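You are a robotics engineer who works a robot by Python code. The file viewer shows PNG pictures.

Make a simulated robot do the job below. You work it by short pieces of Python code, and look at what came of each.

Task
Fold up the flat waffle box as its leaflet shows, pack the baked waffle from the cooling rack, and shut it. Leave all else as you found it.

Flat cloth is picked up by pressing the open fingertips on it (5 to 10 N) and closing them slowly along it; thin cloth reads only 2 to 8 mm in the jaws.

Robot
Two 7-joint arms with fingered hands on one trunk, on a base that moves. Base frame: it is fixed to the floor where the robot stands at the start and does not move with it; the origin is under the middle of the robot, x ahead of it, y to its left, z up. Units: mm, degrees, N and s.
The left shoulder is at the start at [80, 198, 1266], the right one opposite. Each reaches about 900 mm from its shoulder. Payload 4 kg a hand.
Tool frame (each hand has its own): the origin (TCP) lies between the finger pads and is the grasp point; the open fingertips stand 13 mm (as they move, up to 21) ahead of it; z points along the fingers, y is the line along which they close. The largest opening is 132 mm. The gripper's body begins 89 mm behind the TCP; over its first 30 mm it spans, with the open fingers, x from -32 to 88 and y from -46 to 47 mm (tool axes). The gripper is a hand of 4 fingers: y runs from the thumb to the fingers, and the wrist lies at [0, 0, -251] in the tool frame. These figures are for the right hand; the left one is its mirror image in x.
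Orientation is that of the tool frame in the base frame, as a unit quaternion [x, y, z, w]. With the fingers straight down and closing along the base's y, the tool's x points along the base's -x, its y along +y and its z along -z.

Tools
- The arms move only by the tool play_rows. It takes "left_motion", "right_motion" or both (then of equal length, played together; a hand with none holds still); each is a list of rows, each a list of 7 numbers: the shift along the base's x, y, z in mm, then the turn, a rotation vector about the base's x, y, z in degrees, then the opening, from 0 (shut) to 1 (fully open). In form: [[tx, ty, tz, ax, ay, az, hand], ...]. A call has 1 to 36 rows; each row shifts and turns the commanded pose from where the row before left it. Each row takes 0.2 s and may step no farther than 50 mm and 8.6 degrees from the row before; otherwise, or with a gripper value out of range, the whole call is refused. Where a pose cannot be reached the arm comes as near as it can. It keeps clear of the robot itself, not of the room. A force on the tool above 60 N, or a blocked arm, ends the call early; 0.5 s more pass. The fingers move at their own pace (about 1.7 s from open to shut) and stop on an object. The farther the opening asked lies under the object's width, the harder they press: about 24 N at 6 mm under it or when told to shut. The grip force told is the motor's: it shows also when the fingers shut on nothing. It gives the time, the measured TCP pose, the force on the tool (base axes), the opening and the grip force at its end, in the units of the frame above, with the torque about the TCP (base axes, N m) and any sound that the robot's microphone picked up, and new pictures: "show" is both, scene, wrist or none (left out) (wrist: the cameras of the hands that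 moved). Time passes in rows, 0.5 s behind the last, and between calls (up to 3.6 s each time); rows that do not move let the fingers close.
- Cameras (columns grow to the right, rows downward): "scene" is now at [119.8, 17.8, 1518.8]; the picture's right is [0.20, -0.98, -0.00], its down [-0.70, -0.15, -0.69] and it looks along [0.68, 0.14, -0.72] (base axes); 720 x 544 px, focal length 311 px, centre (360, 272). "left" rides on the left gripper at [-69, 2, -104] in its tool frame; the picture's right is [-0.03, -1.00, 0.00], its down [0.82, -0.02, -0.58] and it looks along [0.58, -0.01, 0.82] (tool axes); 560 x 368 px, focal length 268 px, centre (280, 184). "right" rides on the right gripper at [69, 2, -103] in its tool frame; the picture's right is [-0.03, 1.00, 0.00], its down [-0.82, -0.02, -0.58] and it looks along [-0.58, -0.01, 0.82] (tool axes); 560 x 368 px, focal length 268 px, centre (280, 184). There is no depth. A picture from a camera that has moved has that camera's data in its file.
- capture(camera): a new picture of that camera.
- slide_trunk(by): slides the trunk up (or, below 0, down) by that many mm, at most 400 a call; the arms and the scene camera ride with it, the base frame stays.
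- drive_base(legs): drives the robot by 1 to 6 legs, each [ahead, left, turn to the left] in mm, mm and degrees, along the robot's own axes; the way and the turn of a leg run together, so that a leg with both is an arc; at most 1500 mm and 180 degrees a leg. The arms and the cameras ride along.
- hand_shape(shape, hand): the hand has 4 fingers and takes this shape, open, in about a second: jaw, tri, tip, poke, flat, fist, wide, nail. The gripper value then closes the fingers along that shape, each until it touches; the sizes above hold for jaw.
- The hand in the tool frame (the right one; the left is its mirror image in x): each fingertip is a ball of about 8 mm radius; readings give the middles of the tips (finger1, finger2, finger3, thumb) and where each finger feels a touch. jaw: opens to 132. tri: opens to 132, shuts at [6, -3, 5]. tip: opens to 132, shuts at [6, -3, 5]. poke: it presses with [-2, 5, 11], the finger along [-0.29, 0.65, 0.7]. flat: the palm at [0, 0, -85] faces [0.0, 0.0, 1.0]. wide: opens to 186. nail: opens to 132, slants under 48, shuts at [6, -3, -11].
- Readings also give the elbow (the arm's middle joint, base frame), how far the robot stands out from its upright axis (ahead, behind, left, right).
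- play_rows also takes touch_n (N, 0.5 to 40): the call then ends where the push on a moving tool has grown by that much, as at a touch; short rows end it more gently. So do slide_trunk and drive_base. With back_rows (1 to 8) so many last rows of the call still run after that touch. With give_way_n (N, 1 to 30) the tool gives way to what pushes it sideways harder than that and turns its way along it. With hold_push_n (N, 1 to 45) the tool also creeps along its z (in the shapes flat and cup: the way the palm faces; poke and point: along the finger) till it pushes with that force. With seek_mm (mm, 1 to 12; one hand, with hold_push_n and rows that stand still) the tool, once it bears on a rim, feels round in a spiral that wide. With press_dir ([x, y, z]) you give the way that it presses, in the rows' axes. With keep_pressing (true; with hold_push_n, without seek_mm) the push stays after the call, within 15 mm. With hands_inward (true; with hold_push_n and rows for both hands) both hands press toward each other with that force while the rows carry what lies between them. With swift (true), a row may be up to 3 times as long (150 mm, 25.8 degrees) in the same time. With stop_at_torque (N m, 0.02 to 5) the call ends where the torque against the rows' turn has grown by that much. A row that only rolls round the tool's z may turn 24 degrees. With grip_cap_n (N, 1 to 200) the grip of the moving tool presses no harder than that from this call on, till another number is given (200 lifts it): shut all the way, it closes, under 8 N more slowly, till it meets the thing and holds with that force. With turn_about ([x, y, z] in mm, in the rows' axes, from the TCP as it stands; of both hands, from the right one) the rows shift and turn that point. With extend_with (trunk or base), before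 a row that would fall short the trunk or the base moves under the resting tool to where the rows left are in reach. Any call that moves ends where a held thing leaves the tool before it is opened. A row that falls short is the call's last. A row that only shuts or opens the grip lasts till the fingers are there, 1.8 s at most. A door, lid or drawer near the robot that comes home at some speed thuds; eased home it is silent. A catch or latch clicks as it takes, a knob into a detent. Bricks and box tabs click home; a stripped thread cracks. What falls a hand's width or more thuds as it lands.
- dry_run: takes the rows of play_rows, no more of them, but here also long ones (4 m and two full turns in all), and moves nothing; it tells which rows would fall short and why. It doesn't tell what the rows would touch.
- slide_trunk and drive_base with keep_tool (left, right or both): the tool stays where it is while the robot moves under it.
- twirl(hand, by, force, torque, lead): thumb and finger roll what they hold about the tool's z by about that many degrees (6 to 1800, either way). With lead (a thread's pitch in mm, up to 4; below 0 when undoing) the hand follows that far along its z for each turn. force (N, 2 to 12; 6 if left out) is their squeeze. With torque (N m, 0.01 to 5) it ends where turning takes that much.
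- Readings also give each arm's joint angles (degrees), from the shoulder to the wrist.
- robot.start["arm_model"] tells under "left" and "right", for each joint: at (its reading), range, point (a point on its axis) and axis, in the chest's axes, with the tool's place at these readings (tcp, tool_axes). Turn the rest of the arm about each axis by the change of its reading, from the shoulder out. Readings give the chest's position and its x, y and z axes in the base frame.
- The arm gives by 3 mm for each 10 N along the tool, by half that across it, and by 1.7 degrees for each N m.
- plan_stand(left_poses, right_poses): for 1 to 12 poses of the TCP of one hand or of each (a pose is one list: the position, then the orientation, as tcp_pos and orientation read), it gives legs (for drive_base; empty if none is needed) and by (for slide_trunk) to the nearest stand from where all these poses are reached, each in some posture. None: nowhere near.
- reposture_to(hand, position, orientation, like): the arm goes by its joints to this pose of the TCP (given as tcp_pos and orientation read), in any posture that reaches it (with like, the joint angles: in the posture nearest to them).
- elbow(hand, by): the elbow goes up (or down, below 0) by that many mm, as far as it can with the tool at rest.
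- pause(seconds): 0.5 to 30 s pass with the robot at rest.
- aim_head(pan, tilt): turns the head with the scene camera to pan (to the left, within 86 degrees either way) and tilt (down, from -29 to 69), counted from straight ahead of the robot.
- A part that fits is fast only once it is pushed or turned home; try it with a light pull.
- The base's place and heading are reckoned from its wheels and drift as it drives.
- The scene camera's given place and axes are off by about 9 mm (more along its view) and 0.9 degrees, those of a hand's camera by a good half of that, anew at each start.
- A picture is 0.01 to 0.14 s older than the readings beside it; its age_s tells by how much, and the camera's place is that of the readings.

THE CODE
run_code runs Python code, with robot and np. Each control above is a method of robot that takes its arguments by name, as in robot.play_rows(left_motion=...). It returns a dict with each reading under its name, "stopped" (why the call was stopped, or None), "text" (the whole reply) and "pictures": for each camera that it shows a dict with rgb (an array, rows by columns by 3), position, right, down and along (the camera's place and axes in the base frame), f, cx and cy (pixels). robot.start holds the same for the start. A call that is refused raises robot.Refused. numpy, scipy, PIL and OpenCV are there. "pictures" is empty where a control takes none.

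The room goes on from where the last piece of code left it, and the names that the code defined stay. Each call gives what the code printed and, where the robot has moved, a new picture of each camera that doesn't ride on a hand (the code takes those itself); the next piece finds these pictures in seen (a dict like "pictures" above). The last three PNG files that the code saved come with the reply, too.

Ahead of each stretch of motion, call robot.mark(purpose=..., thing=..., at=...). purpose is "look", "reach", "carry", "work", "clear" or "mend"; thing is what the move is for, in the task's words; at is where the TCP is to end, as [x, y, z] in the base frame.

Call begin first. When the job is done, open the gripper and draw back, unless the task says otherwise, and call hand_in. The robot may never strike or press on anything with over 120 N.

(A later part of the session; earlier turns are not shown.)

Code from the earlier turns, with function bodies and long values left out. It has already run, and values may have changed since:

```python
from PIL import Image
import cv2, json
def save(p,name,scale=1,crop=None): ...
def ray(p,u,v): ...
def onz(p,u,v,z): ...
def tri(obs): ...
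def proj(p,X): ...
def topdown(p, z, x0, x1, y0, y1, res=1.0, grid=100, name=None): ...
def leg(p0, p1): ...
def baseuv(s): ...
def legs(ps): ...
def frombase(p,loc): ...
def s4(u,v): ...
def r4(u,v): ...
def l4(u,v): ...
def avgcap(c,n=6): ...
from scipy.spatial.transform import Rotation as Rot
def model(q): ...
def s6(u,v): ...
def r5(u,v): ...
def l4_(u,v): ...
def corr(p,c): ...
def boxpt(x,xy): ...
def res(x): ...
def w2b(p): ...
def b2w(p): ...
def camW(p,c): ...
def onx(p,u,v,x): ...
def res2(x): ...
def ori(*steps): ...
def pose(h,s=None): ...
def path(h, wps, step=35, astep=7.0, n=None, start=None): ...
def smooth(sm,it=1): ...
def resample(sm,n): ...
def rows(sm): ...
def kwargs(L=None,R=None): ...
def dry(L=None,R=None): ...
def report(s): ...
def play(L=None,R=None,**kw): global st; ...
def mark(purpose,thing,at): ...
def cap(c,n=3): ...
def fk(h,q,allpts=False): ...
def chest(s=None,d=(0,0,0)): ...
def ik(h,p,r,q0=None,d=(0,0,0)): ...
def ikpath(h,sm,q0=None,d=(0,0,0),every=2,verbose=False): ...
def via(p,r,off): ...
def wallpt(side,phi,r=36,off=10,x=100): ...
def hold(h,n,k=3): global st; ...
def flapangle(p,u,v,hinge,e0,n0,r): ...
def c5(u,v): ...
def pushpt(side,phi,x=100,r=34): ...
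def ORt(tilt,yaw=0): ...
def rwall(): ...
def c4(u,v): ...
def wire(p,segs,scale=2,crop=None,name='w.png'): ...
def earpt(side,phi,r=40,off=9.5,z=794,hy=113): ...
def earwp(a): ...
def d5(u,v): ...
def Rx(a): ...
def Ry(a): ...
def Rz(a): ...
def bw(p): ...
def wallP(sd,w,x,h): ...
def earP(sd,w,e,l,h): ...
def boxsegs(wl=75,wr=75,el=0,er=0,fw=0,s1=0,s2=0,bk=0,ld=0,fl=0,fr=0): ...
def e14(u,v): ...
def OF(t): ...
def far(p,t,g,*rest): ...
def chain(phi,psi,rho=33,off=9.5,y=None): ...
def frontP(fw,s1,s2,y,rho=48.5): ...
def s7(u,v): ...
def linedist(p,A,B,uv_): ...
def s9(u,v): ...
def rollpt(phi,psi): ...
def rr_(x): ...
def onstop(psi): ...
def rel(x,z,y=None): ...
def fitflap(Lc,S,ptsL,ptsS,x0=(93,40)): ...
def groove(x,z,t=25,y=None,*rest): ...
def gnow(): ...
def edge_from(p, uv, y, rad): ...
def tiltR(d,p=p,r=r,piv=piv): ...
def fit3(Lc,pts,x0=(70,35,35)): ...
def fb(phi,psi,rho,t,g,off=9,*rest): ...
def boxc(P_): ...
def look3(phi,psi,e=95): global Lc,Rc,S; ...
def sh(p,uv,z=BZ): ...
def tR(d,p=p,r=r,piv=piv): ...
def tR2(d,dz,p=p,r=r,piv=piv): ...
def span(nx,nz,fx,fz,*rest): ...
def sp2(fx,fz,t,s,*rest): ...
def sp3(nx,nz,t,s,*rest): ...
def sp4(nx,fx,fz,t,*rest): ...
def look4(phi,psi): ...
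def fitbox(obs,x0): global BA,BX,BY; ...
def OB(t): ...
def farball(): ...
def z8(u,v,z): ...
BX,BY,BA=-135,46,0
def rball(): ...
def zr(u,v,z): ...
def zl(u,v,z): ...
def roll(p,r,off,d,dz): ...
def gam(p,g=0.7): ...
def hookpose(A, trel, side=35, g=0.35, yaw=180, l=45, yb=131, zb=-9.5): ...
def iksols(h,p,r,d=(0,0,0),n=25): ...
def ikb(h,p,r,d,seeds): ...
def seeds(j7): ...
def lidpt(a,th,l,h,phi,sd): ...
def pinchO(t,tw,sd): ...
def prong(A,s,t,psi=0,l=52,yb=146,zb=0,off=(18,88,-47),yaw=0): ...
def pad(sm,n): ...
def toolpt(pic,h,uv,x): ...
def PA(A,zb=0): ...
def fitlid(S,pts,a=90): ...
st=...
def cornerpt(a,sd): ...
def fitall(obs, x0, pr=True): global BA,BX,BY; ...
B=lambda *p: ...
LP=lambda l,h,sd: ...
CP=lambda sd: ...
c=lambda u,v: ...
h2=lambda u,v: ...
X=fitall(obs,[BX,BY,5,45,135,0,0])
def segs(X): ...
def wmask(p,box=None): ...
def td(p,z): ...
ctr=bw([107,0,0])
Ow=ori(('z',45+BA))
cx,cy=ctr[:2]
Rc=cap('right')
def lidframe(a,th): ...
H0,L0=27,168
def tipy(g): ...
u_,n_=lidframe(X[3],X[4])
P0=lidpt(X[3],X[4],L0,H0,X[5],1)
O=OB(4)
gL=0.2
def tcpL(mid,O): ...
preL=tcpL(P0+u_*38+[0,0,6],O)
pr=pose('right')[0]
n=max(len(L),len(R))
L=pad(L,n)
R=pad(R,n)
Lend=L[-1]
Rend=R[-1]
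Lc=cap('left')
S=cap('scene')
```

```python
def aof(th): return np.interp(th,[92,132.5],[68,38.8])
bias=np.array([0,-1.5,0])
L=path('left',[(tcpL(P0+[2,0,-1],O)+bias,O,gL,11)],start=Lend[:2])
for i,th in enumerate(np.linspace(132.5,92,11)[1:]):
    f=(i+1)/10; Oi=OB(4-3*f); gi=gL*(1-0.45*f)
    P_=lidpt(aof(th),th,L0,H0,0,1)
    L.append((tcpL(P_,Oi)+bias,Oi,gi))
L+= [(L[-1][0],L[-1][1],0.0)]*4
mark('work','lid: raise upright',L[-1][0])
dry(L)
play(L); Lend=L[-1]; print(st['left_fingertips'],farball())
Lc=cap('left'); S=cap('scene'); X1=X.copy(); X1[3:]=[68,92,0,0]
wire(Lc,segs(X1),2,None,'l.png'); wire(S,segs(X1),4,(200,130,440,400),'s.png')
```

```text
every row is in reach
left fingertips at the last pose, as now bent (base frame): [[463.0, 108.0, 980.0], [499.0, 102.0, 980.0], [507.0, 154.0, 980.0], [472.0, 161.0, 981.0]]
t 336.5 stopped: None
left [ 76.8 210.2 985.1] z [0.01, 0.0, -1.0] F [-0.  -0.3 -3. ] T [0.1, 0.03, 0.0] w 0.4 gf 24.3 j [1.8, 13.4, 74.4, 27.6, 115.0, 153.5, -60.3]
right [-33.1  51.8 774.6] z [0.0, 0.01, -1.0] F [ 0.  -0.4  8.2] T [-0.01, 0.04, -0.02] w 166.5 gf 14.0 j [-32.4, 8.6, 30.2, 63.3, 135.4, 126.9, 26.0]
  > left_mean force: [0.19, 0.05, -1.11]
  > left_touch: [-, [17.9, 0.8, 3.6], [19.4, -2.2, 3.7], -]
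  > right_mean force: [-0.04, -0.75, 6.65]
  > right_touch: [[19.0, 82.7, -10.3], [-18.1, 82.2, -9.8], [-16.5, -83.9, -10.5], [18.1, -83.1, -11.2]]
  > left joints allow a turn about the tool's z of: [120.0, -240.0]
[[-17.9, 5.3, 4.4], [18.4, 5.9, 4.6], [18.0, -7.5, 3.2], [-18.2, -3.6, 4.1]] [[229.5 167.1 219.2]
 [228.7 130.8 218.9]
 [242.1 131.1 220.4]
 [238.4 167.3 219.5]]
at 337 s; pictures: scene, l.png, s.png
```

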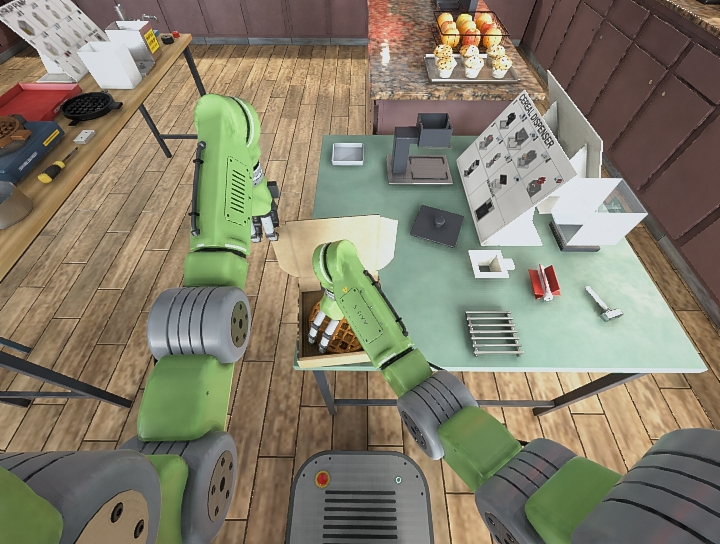

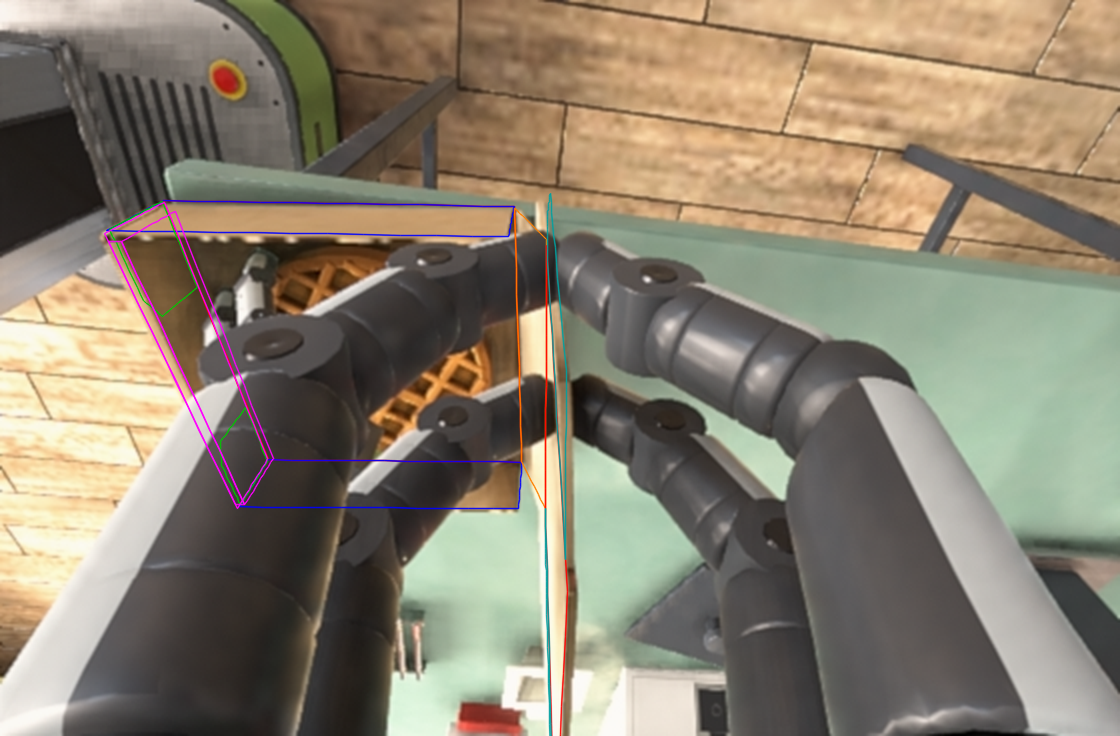

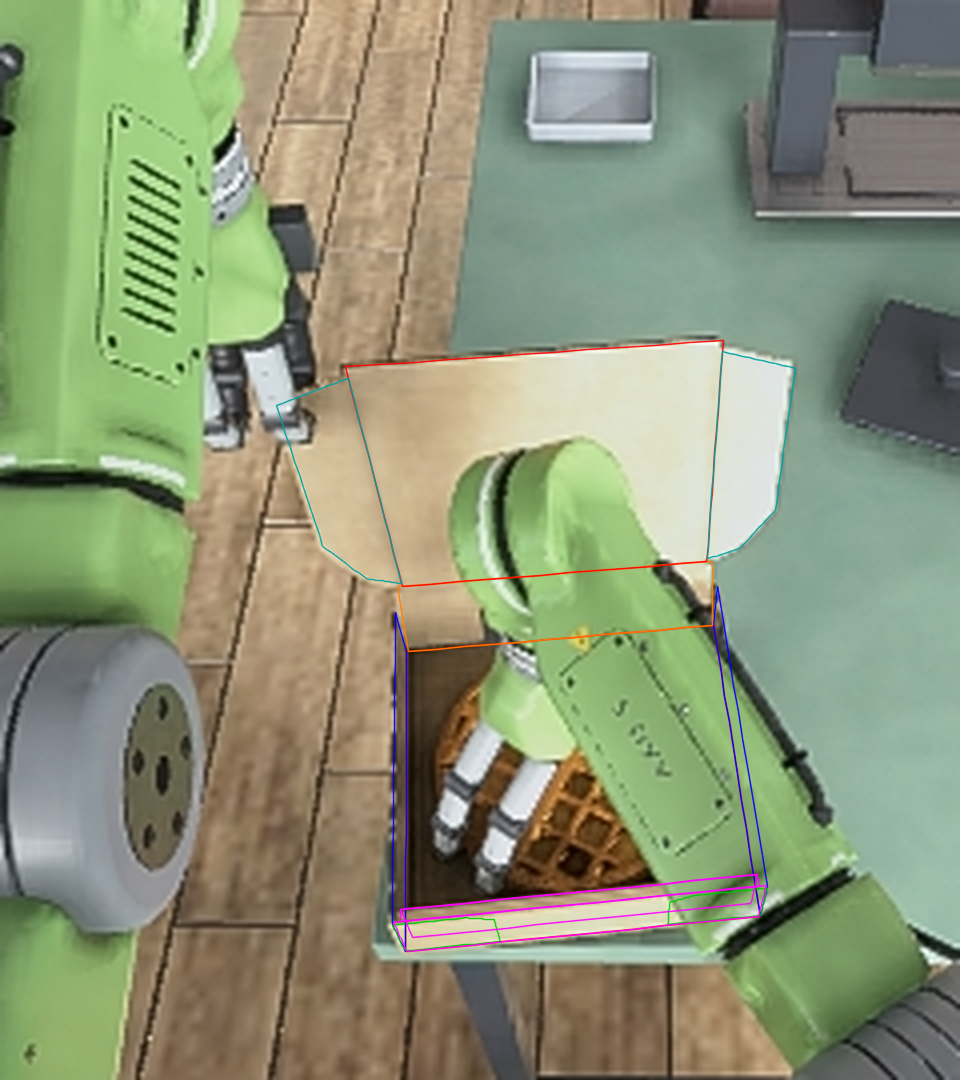

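```python
def tcpR(mid,O): return mid-O.apply([-18,0,5])
PR=lidpt(68,92,L0,H0,0,-1); OR=OB(1)
preR=tcpR(PR+[0,0,48],OR); pr=Rend[0]
mark('reach','lid flap (right), after letting go of the waffle',tcpR(PR,OR))
R=path('right',[(pr+[0,0,4],Ow,0.93,2),(pr+[0,0,5],Ow,0.985,2,2),(pr+[0,0,35],Ow,0.985,12),(pr+[5,-12,110],ori(('z',58)),0.7,28),(preR+[-70,25,-5],ori(('z',88)),0.28,34),(preR,OR,0.2,20)],start=Rend[:2])
R=R[:7]+smooth(R[6:],2)[1:]
for a in R:
    g_=a[2]; tips=[boxc(a[0]+a[1].apply([x,y*(8+93*g_),5])) for x in(-18,18) for y in(-1,1)]
    t_=max(tips,key=lambda t:t[0]); print(boxc(a[0]).round(),round(g_,2),t_.round())
dry(R=R)
```

```text
[108.   2.  10.] 0.8 [179. -44.   5.]
[108.   2.  12.] 0.86 [184. -48.   7.]
[108.   2.  14.] 0.93 [188. -52.   9.]
[108.   2.  15.] 0.96 [190. -54.  10.]
[108.   2.  15.] 0.98 [192. -56.  10.]
[108.   2.  25.] 0.98 [192. -56.  20.]
[108.   2.  35.] 0.98 [192. -56.  30.]
[109.   0.  51.] 0.98 [192. -57.  46.]
[110.  -2.  71.] 0.89 [189. -51.  66.]
[111.  -7.  95.] 0.79 [186. -46.  90.]
[115. -16. 120.] 0.7 [184. -46. 115.]
[122. -29. 144.] 0.63 [188. -50. 140.]
[132. -46. 169.] 0.56 [193. -58. 164.]
[141. -63. 193.] 0.49 [198. -68. 188.]
[151. -81. 218.] 0.42 [201. -78. 213.]
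[161. -98. 241.] 0.35 [204. -90. 236.]
[ 173. -113.  258.] 0.28 [ 209. -100.  253.]
[ 187. -124.  266.] 0.26 [ 221. -109.  262.]
[ 204. -132.  269.] 0.24 [ 235. -117.  264.]
[ 220. -140.  270.] 0.22 [ 250. -124.  266.]
[ 237. -148.  272.] 0.2 [ 264. -130.  267.]
every row is in reach
right fingertips at the last pose, as now bent (base frame): [[782.0, -9.0, 1036.0], [747.0, -2.0, 1035.0], [777.0, 174.0, 1039.0], [812.0, 167.0, 1038.0]]
at 337 s; pictures: scene
```

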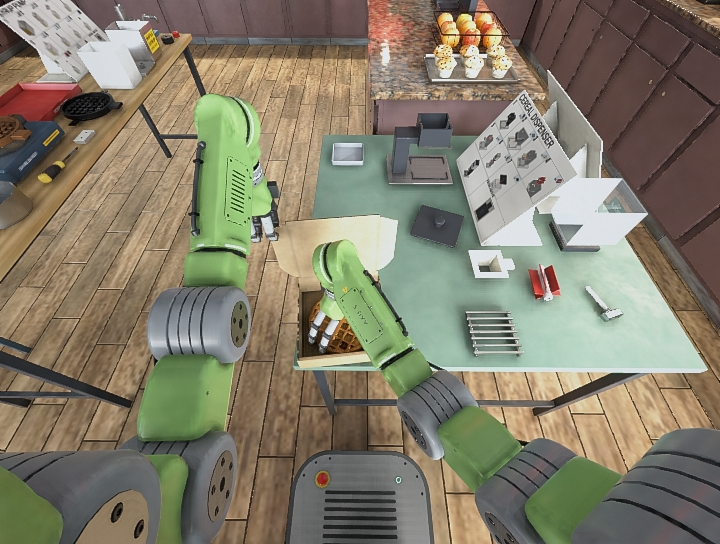

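```python
R=path('right',[(pr+[0,0,4],Ow,0.93,2),(pr+[0,0,5],Ow,0.985,2,2),(pr+[0,0,35],Ow,0.985,12),(pr+[5,-14,112],ori(('z',58)),0.7,28),(preR+[-70,18,6],ori(('z',88)),0.26,36),(preR,OR,0.2,20)],start=Rend[:2])
R=R[:7]+smooth(R[6:],2)[1:]
play(R=R,grip_cap_n=200); Rend=R[-1]; print(st['right_fingertips'])
Rc=cap('right'); Lc=cap('left'); S=cap('scene')
wire(Lc,segs(X1),2,None,'l.png'); wire(Rc,segs(X1),2,None,'r.png'); wire(S,segs(X1),4,(200,130,440,400),'s.png')
```

```text
t 342.3 stopped: None
left [ 78.  208.5 985.8] z [0.01, 0.0, -1.0] F [ 1.3  0.1 -1.4] T [-0.01, 0.03, 0.02] w 0.4 gf 23.8 j [1.8, 12.9, 77.8, 23.4, 118.2, 149.7, -57.2]
right [ 109.4  -87.9 1033. ] z [0.02, 0.01, -1.0] F [ 0.8  0.  -0.2] T [0.01, 0.01, 0.01] w 36.3 gf 0.0 j [-12.1, 32.6, 63.9, 19.0, 116.3, 152.5, -58.0]
  > left_touch: [-, [17.5, 1.2, 4.8], [19.2, -1.4, 3.5], -]
  > right joints allow a turn about the tool's z of: [240.0, -120.0]
[[18.5, 25.7, 5.0], [-18.3, 25.5, 4.3], [-17.7, -26.8, 5.6], [17.1, -27.8, 4.9]]
at 342 s; pictures: scene, l.png, r.png, s.png
```

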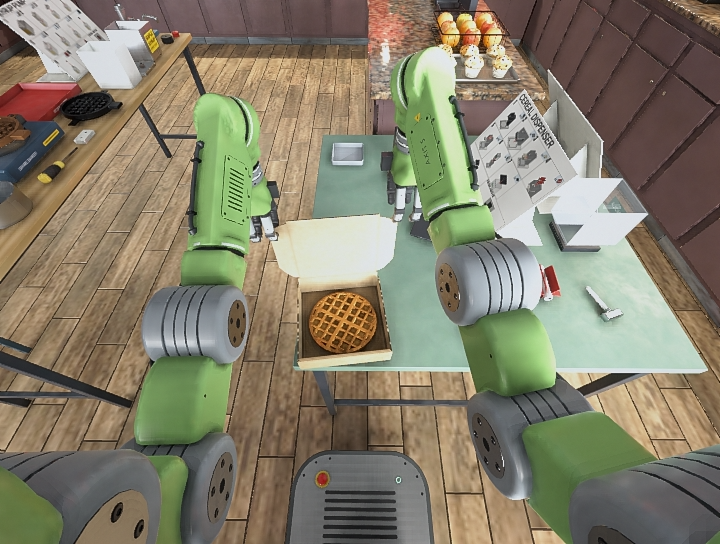

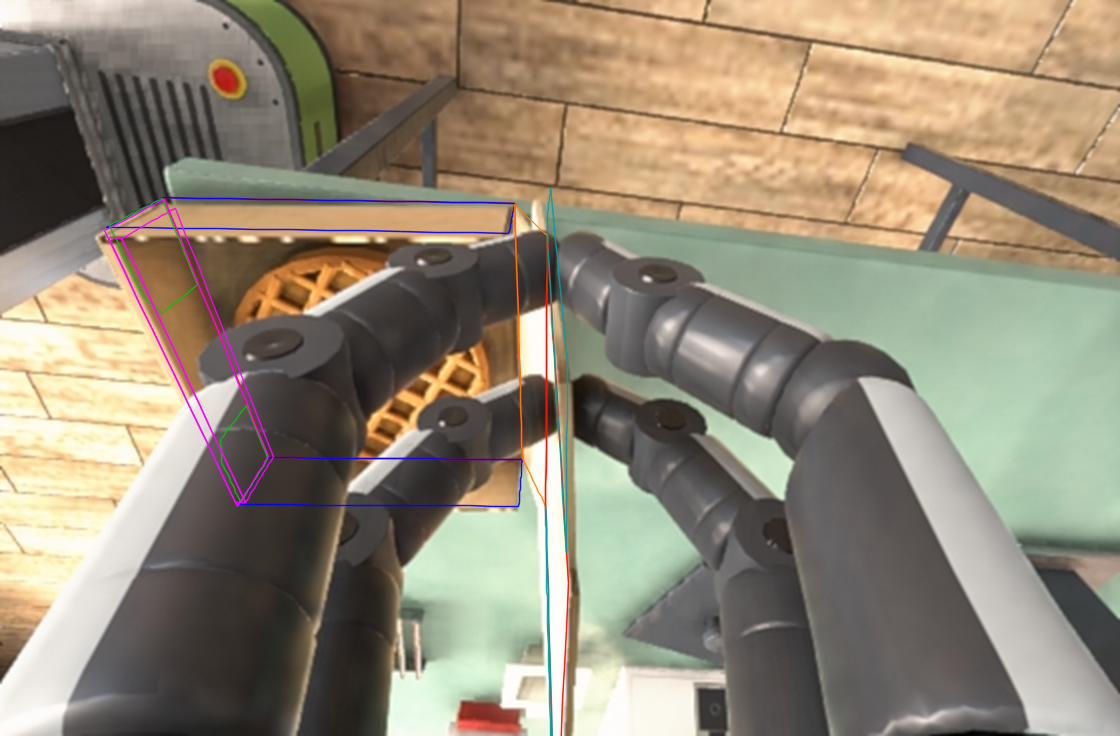

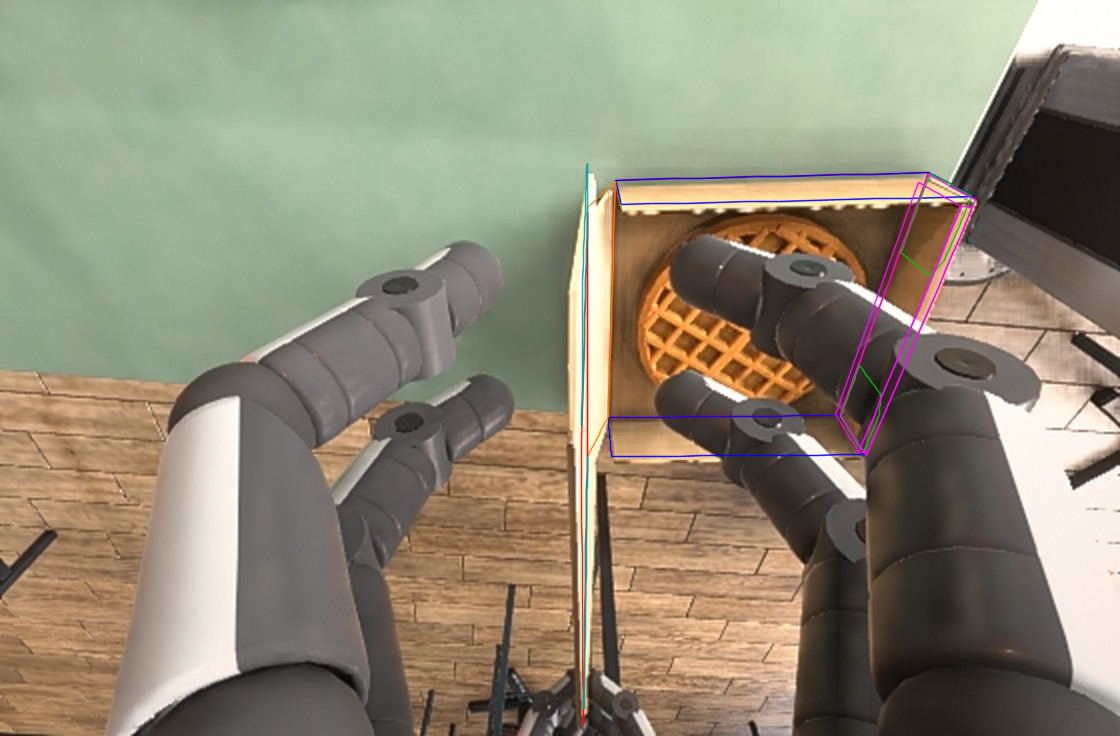

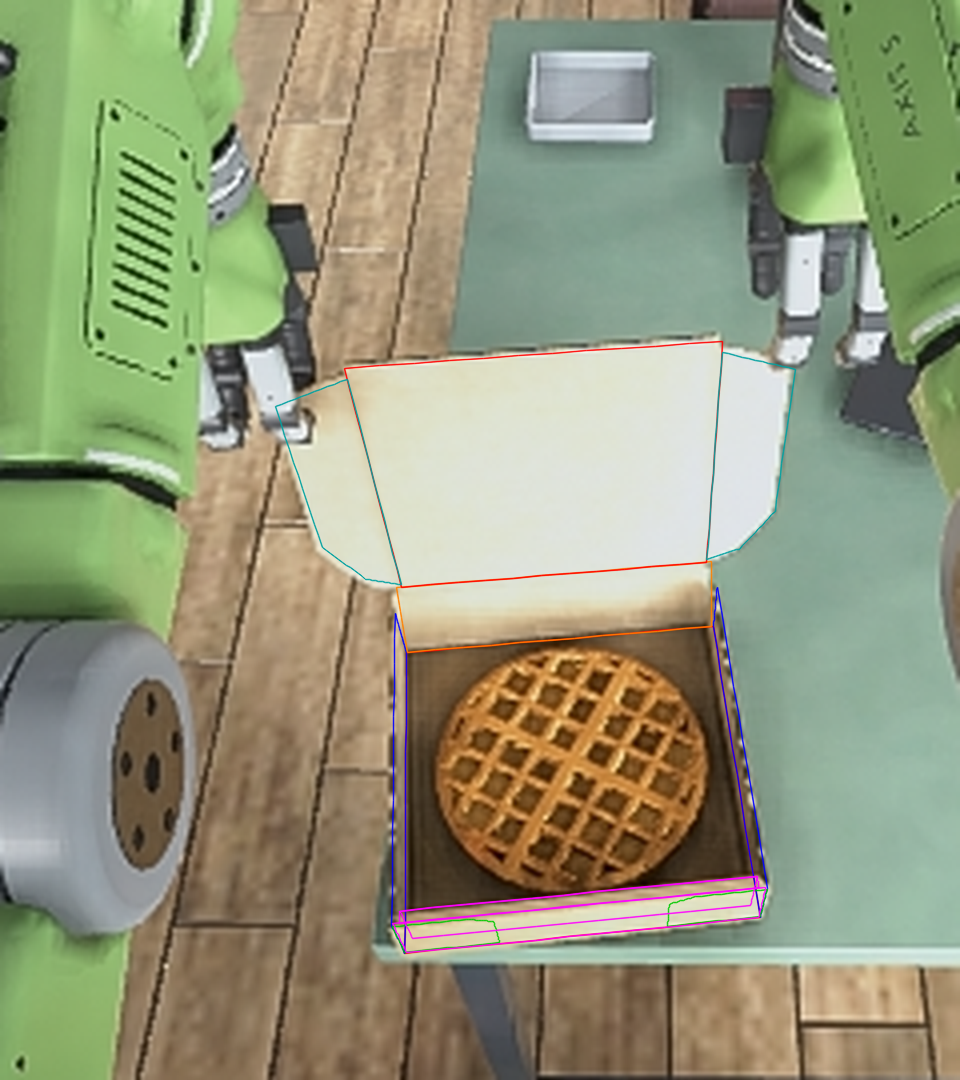

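```python
def dots(p,pts,scale,crop,name):
    a=p['rgb'][crop[1]:crop[3],crop[0]:crop[2]]
    im=np.array(Image.fromarray(a.astype(np.uint8)).resize((a.shape[1]*scale,a.shape[0]*scale),Image.LANCZOS))
    for q,col in pts:
        uv=(proj(p,q)-crop[:2])*scale; cv2.circle(im,tuple(int(v) for v in uv),4,col,-1)
    Image.fromarray(im).save(name)
pts=[(bw(b),(255,0,0)) for b in list(farball())+list(rball())]+[(lidpt(68,92,l,h,0,sd),(0,0,255)) for sd in(1,-1) for l,h in((178,43),(195,0),(203.4,0),(50,43),(168,27))]
dots(S,pts,9,np.array([245,195,415,280]),'s.png')
Rd=dict(Rc); Rd['rgb']=np.clip(255*(Rc['rgb']/255.)**2.2,0,255); dots(Rd,pts,7,np.array([255,70,335,260]),'r.png')
Ld=dict(Lc); Ld['rgb']=np.clip(255*(Lc['rgb']/255.)**1.5,0,255); dots(Ld,pts,6,np.array([235,85,325,320]),'l.png')
```

```text
at 342 s; pictures: s.png, r.png, l.png
```

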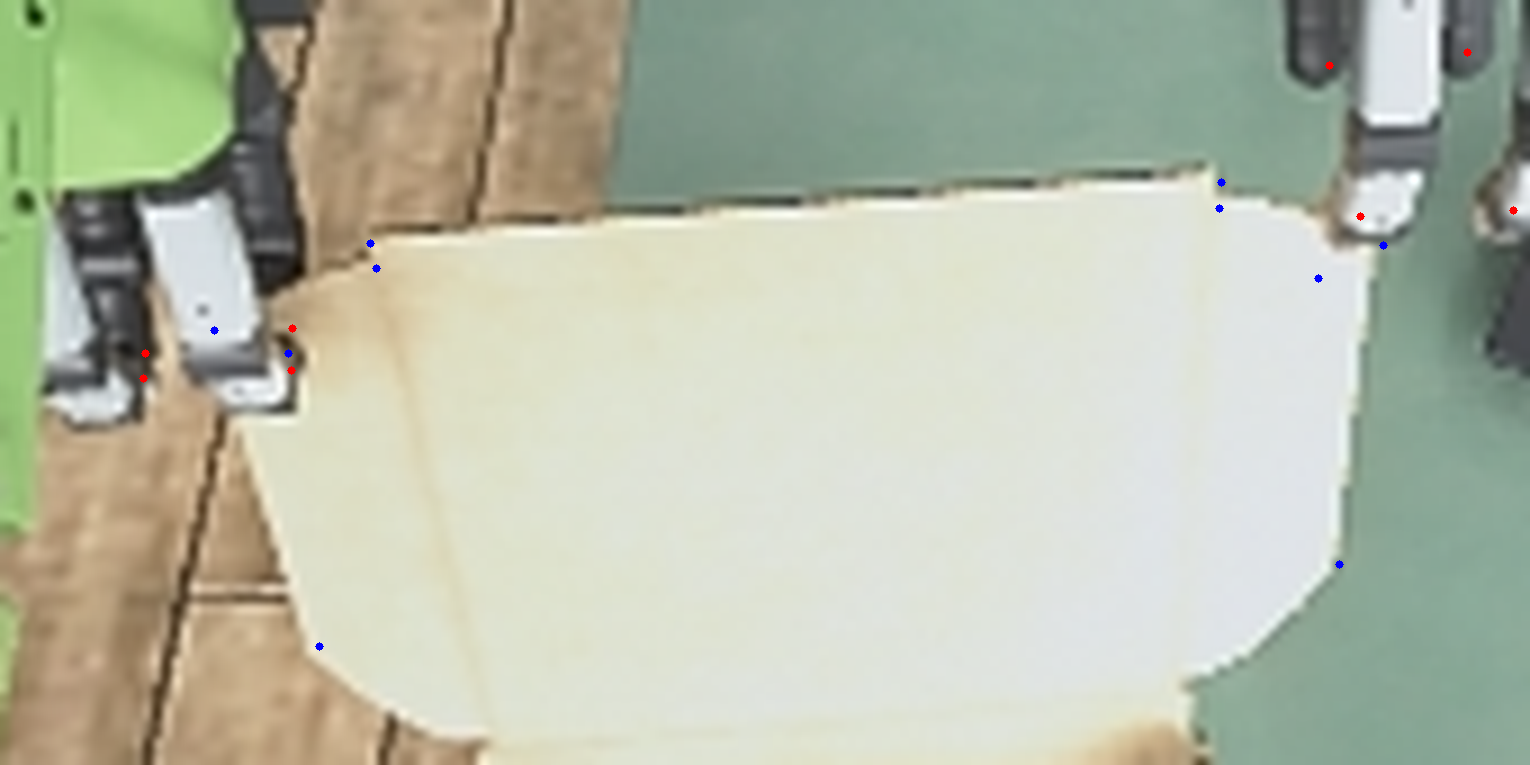

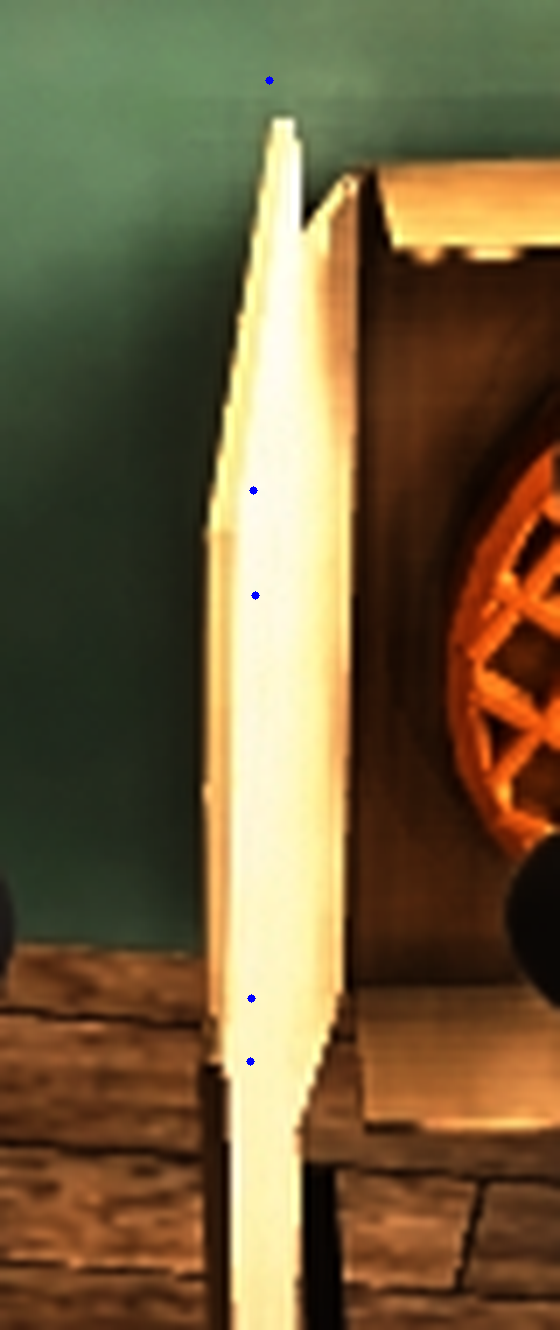

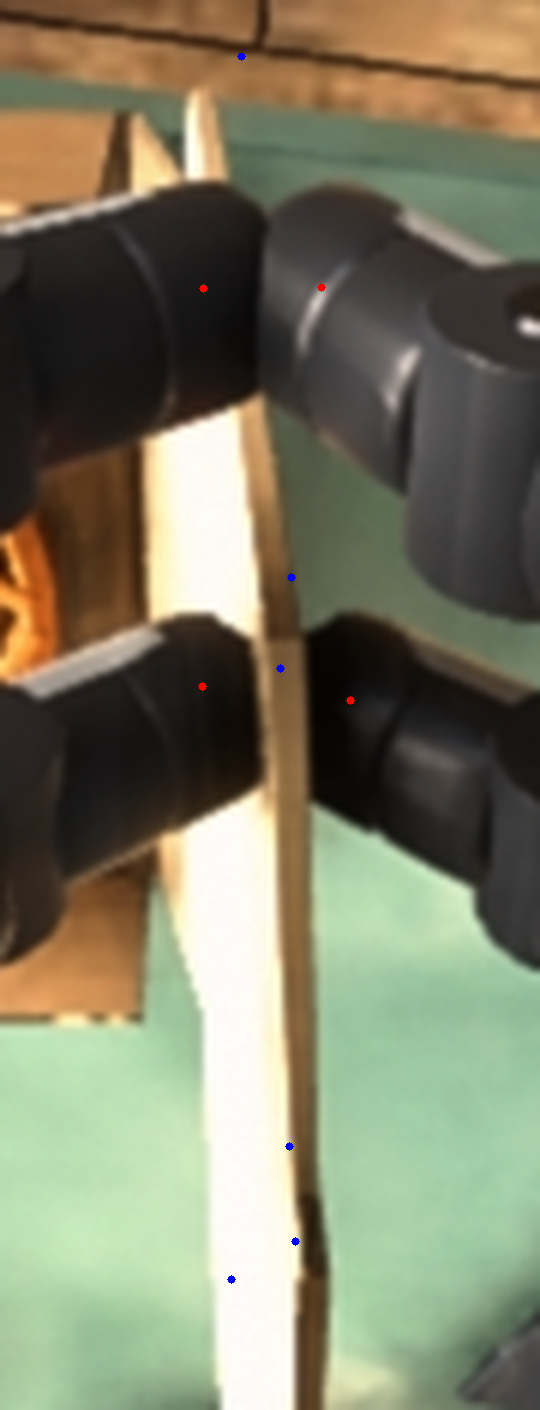

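```python
PR=bw([238.5,-128.5,219.5])
R=path('right',[(tcpR(PR,OR),OR,0.13,13),(None,None,0.0,5,1),(None,None,0.0,5,3)],start=Rend[:2])
play(R=R); Rend=R[-1]; print(st['right_fingertips'],rball(),farball())
Rc=cap('right'); Lc=cap('left'); S=cap('scene')
pts=[(bw(b),(255,0,0)) for b in list(farball())+list(rball())]+[(lidpt(68,92,l,h,0,sd),(0,0,255)) for sd in(1,-1) for l,h in((178,43),(195,0),(203.4,0),(50,43))]
Rd=dict(Rc); Rd['rgb']=np.clip(255*(Rc['rgb']/255.)**1.3,0,255); dots(Rd,pts,6,np.array([245,85,335,320]),'r.png')
```

```text
t 346.0 stopped: None
left [ 77.5 211.1 986.4] z [0.01, 0.0, -1.0] F [-0.1 -1.   0.5] T [-0.03, 0.02, -0.01] w 0.4 gf 24.0 j [1.8, 12.9, 77.8, 23.4, 118.2, 149.8, -57.2]
right [110.7 -85.5 984.8] z [0.02, 0.01, -1.0] F [-1.4  1.1 -2.1] T [-0.06, 0.03, 0.01] w 0.0 gf 24.1 j [-12.3, 28.6, 57.5, 27.0, 121.0, 146.9, -53.2]
  > left_mean force: [0.11, 0.14, -0.11]
  > left_touch: [-, [17.7, 0.5, 3.9], [18.3, -1.7, 3.9], -]
  > right_mean force: [0.04, -0.05, -0.71]
  > right_touch: [-, [-18.4, 2.3, 4.3], [-18.2, -0.8, 4.0], -]
  > right joints allow a turn about the tool's z of: [240.0, -130.0]
[[18.2, 5.0, 4.1], [-18.2, 5.8, 3.9], [-18.5, -5.7, 3.7], [18.1, -4.9, 3.6]] [[ 233.1 -166.6  219. ]
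 [ 232.6 -130.2  219.4]
 [ 244.1 -130.   219.8]
 [ 243.  -166.6  219.7]] [[230.9 167.9 220.7]
 [230.6 131.9 220.1]
 [242.9 131.9 221.8]
 [239.2 168.2 220.9]]
at 346 s; pictures: scene, r.png
```

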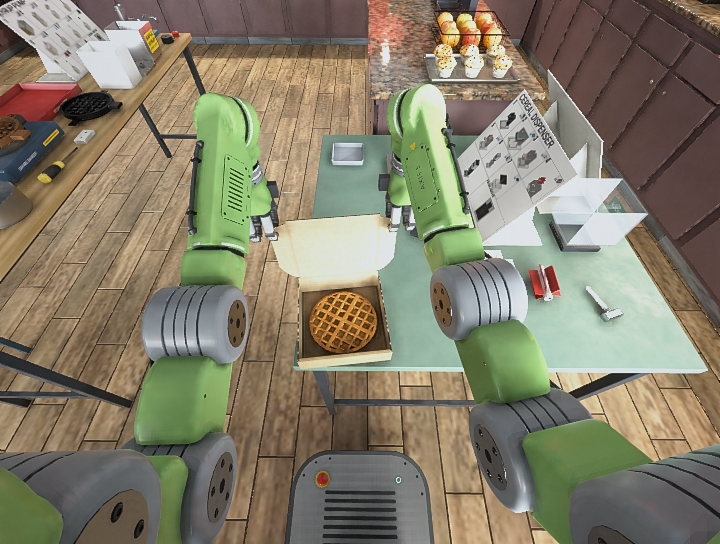

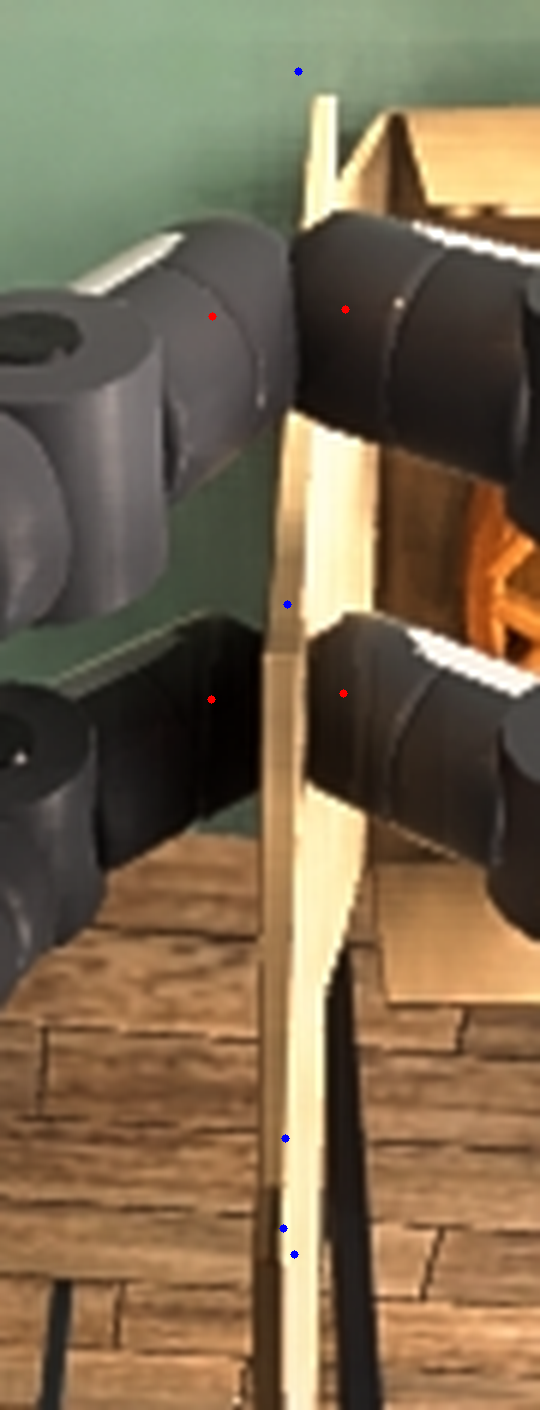

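```python
HH={1:29.,-1:28.}; HW=102.5
B0=(BX,BY,BA)
def a_of(th): return np.interp(th,[0,25,60,92],[89,86,77,68])
def pinchpose(sd,th,phi,psi,t=None,shift=(0,0,0),l=169.):
    global BX,BY,BA
    BX,BY,BA=B0[0]+shift[0],B0[1]+shift[1],B0[2]+shift[2]
    a=a_of(th); u,n=lidframe(a,th); y=Rz(BA)@np.array([0,1.,0])
    H2=bw(np.array([211,0,0])+Ry(-a)@np.array([54.6,0,0]))
    P_=H2+u*l+y*sd*(HW+HH[sd]*np.cos(np.radians(phi)))+n*HH[sd]*np.sin(np.radians(phi))
    if t is None: t=max(1,90-th)
    O=Rot.from_euler('z',BA,degrees=True)*ori(('z',90+sd*psi),('y',-t))
    BX,BY,BA=B0
    return (P_-O.apply([18*sd,0,5]),O,0.0)
def twist(sd,end):
    psis=np.linspace(0,107,19); out=[]
    d0=end[0]-pinchpose(sd,92,0,0)[0]
    for i,ps in enumerate(psis):
        f=i/18; ph=np.interp(ps,[0,30,75,107],[0,14,58,102])
        p_,O,g=pinchpose(sd,92-10*f**2,ph,ps); out.append((p_+d0*np.array([1,1-f,1]),O,g))
    return out,d0
L,dL=twist(1,Lend); R,dR=twist(-1,Rend); print(dL,dR)
def down(sd,d0,ths):
    out=[]
    for th in ths:
        s=np.interp(th,[45,82],[1,0]); ph=np.interp(th,[26,34],[94,102]); ps=np.interp(th,[26,34,60,82],[92,100,102,107])
        p_,O,g=pinchpose(sd,th,ph,ps,t=min(90-th,8+(82-th)*0.9),shift=(22*s,-12*s,-2*s)); out.append((p_+d0*np.array([1,0,1]),O,g))
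    return out
ths=np.linspace(82,26,17)
L2=down(1,dL,ths); R2=down(-1,dR,ths)
dry(L+L2[1:],R+R2[1:])
print(ikpath('left',L+L2,every=4,verbose=True)); print(ikpath('right',R+R2,every=4,verbose=True))
```

```text
[ 0.1 -2.5 -1. ] [ 0.9  2.1 -0. ]
every row is in reach
left fingertips at the last pose, as now bent (base frame): [[523.0, -60.0, 833.0], [525.0, -41.0, 864.0], [514.0, -39.0, 864.0], [514.0, -58.0, 833.0]]
right fingertips at the last pose, as now bent (base frame): [[710.0, -96.0, 834.0], [714.0, -78.0, 865.0], [726.0, -81.0, 864.0], [720.0, -98.0, 833.0]]
[ 79.4 208.3 985. ] [  2.  13.  77.  24. 119. 149. -56.] 0.0
[ 65.2 205.3 985.1] [  1.   9.  77.  30. 113. 156. -38.] 0.0
[ 46.  195.9 985.1] [  0.   4.  79.  36. 106. 164. -20.] 0.0
[ 27.2 180.1 983.7] [ -2.  -4.  84.  41. 105. 164.   5.] 0.0
[ 12.2 157.  980.1] [ -6. -11.  83.  52. 104. 164.  32.] 0.0
[ -0.4 142.4 973.9] [ -9. -15.  75.  69. 103. 163.  46.] 0.0
[-31.3 133.5 951.3] [-14. -24.  58.  99. 116. 143.  62.] 0.0
[-55.1 125.7 920.1] [-20. -33.  41. 118. 128. 113.  84.] 0.0
[-76.3 122.2 882.3] [-29. -41.  27. 125. 130.  82. 110.] 0.0
[-89.4 127.9 850.3] [-34. -44.  18. 122. 121.  62. 127.] 0.0
(array([-34.4, -43.9,  17.8, 122.4, 121. ,  62.1, 126.9]), np.float64(0.012881188440911033))
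[110.7 -83.5 986. ] [-13.  30.  57.  27. 121. 146. -53.] 0.0
[ 96.3 -83.4 986.1] [-13.  25.  58.  32. 115. 153. -35.] 0.0
[ 75.8 -78.1 986.1] [-14.  20.  61.  38. 108. 161. -17.] 0.0
[ 54.4 -66.7 984.7] [-16.  13.  66.  42. 105. 164.   6.] 0.0
[ 35.1 -47.4 981.2] [-19.   6.  67.  51. 104. 164.  32.] 0.0
[ 19.5 -39.7 975.1] [-21.   1.  62.  66. 103. 163.  46.] 0.0
[-13.6 -50.8 952.7] [-24. -11.  49.  96. 115. 144.  60.] 0.0
[-40.  -59.8 921.7] [-28. -22.  36. 115. 128. 116.  81.] 0.0
[-62.2 -64.1 884.1] [-34. -32.  23. 123. 133.  84. 105.] 0.0
[-74.6 -71.3 852.2] [-38. -36.  14. 121. 127.  61. 119.] 0.0
(array([-38.5, -36.1,  14.4, 121.5, 126.7,  61.4, 119.2]), np.float64(0.011518643291075286))
at 346 s; pictures: scene
```

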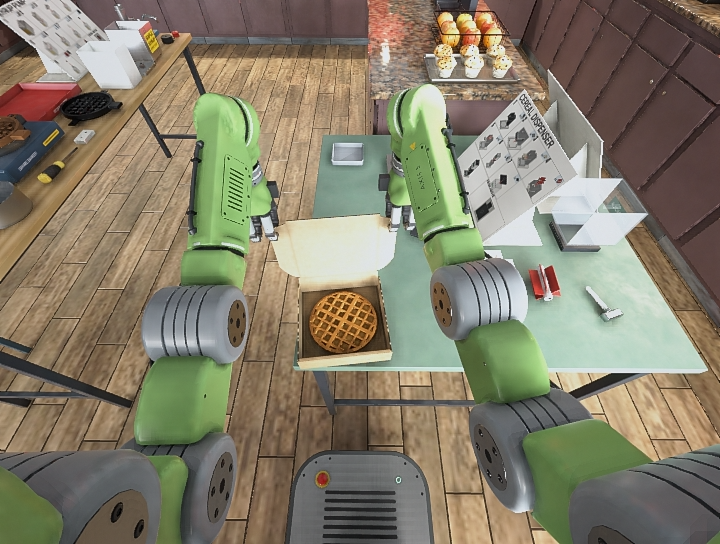

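```python
def twist(sd,end):
    psis=np.linspace(0,107,19); out=[]
    d0=end[0]-pinchpose(sd,92,0,0)[0]
    for i,ps in enumerate(psis):
        f=i/18; ph=np.interp(ps,[0,30,75,107],[0,14,58,102])
        p_,O,g=pinchpose(sd,92-12*f**1.3,ph,ps,t=1+9*f); out.append((p_+d0*np.array([1,1-f,1]),O,g))
    return out,d0
L,dL=twist(1,Lend); R,dR=twist(-1,Rend)
mark('work','lid flaps: fold in',L[-1][0])
play(L,R); Lend=L[-1]; Rend=R[-1]; print(rball(),farball())
Rc=cap('right'); Lc=cap('left'); S=cap('scene'); X2=X.copy(); X2[3:]=[a_of(80),80,100,100]
wire(Lc,segs(X2),2,None,'l.png'); wire(Rc,segs(X2),2,None,'r.png'); wire(S,segs(X2),4,(220,150,460,400),'s.png')
```

```text
t 350.1 stopped: None
left [ -0.4 147.4 977.3] z [0.18, 0.02, -0.98] F [-0.9  5.7  1.4] T [0.07, -0.01, 0.06] w 0.4 gf 23.9 j [-7.9, -14.7, 75.6, 67.5, 101.7, 165.1, 44.5]
right [ 20.9 -40.5 977.1] z [0.18, 0.02, -0.98] F [ 0.4 -5.3 -0.2] T [-0.07, 0.01, -0.05] w 0.0 gf 24.3 j [-21.2, 2.1, 59.7, 66.8, 101.5, 165.0, 44.8]
  > left_touch: [-, [19.0, -0.2, 3.9], [17.4, -3.7, 3.9], -]
  > right_touch: [-, [-20.1, 0.4, 4.0], [-16.9, -1.9, 4.5], -]
  > left joints allow a turn about the tool's z of: [230.0, -120.0]
  > right joints allow a turn about the tool's z of: [120.0, -240.0]
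[[ 138.6  -84.3  208.6]
 [ 173.   -94.4  215.3]
 [ 169.4 -106.3  213. ]
 [ 135.7  -93.8  208.6]] [[136.8  84.8 208.9]
 [170.7  95.2 214.5]
 [166.  107.2 214. ]
 [134.1  92.6 208.5]]
at 350 s; pictures: scene, l.png, r.png, s.png
```

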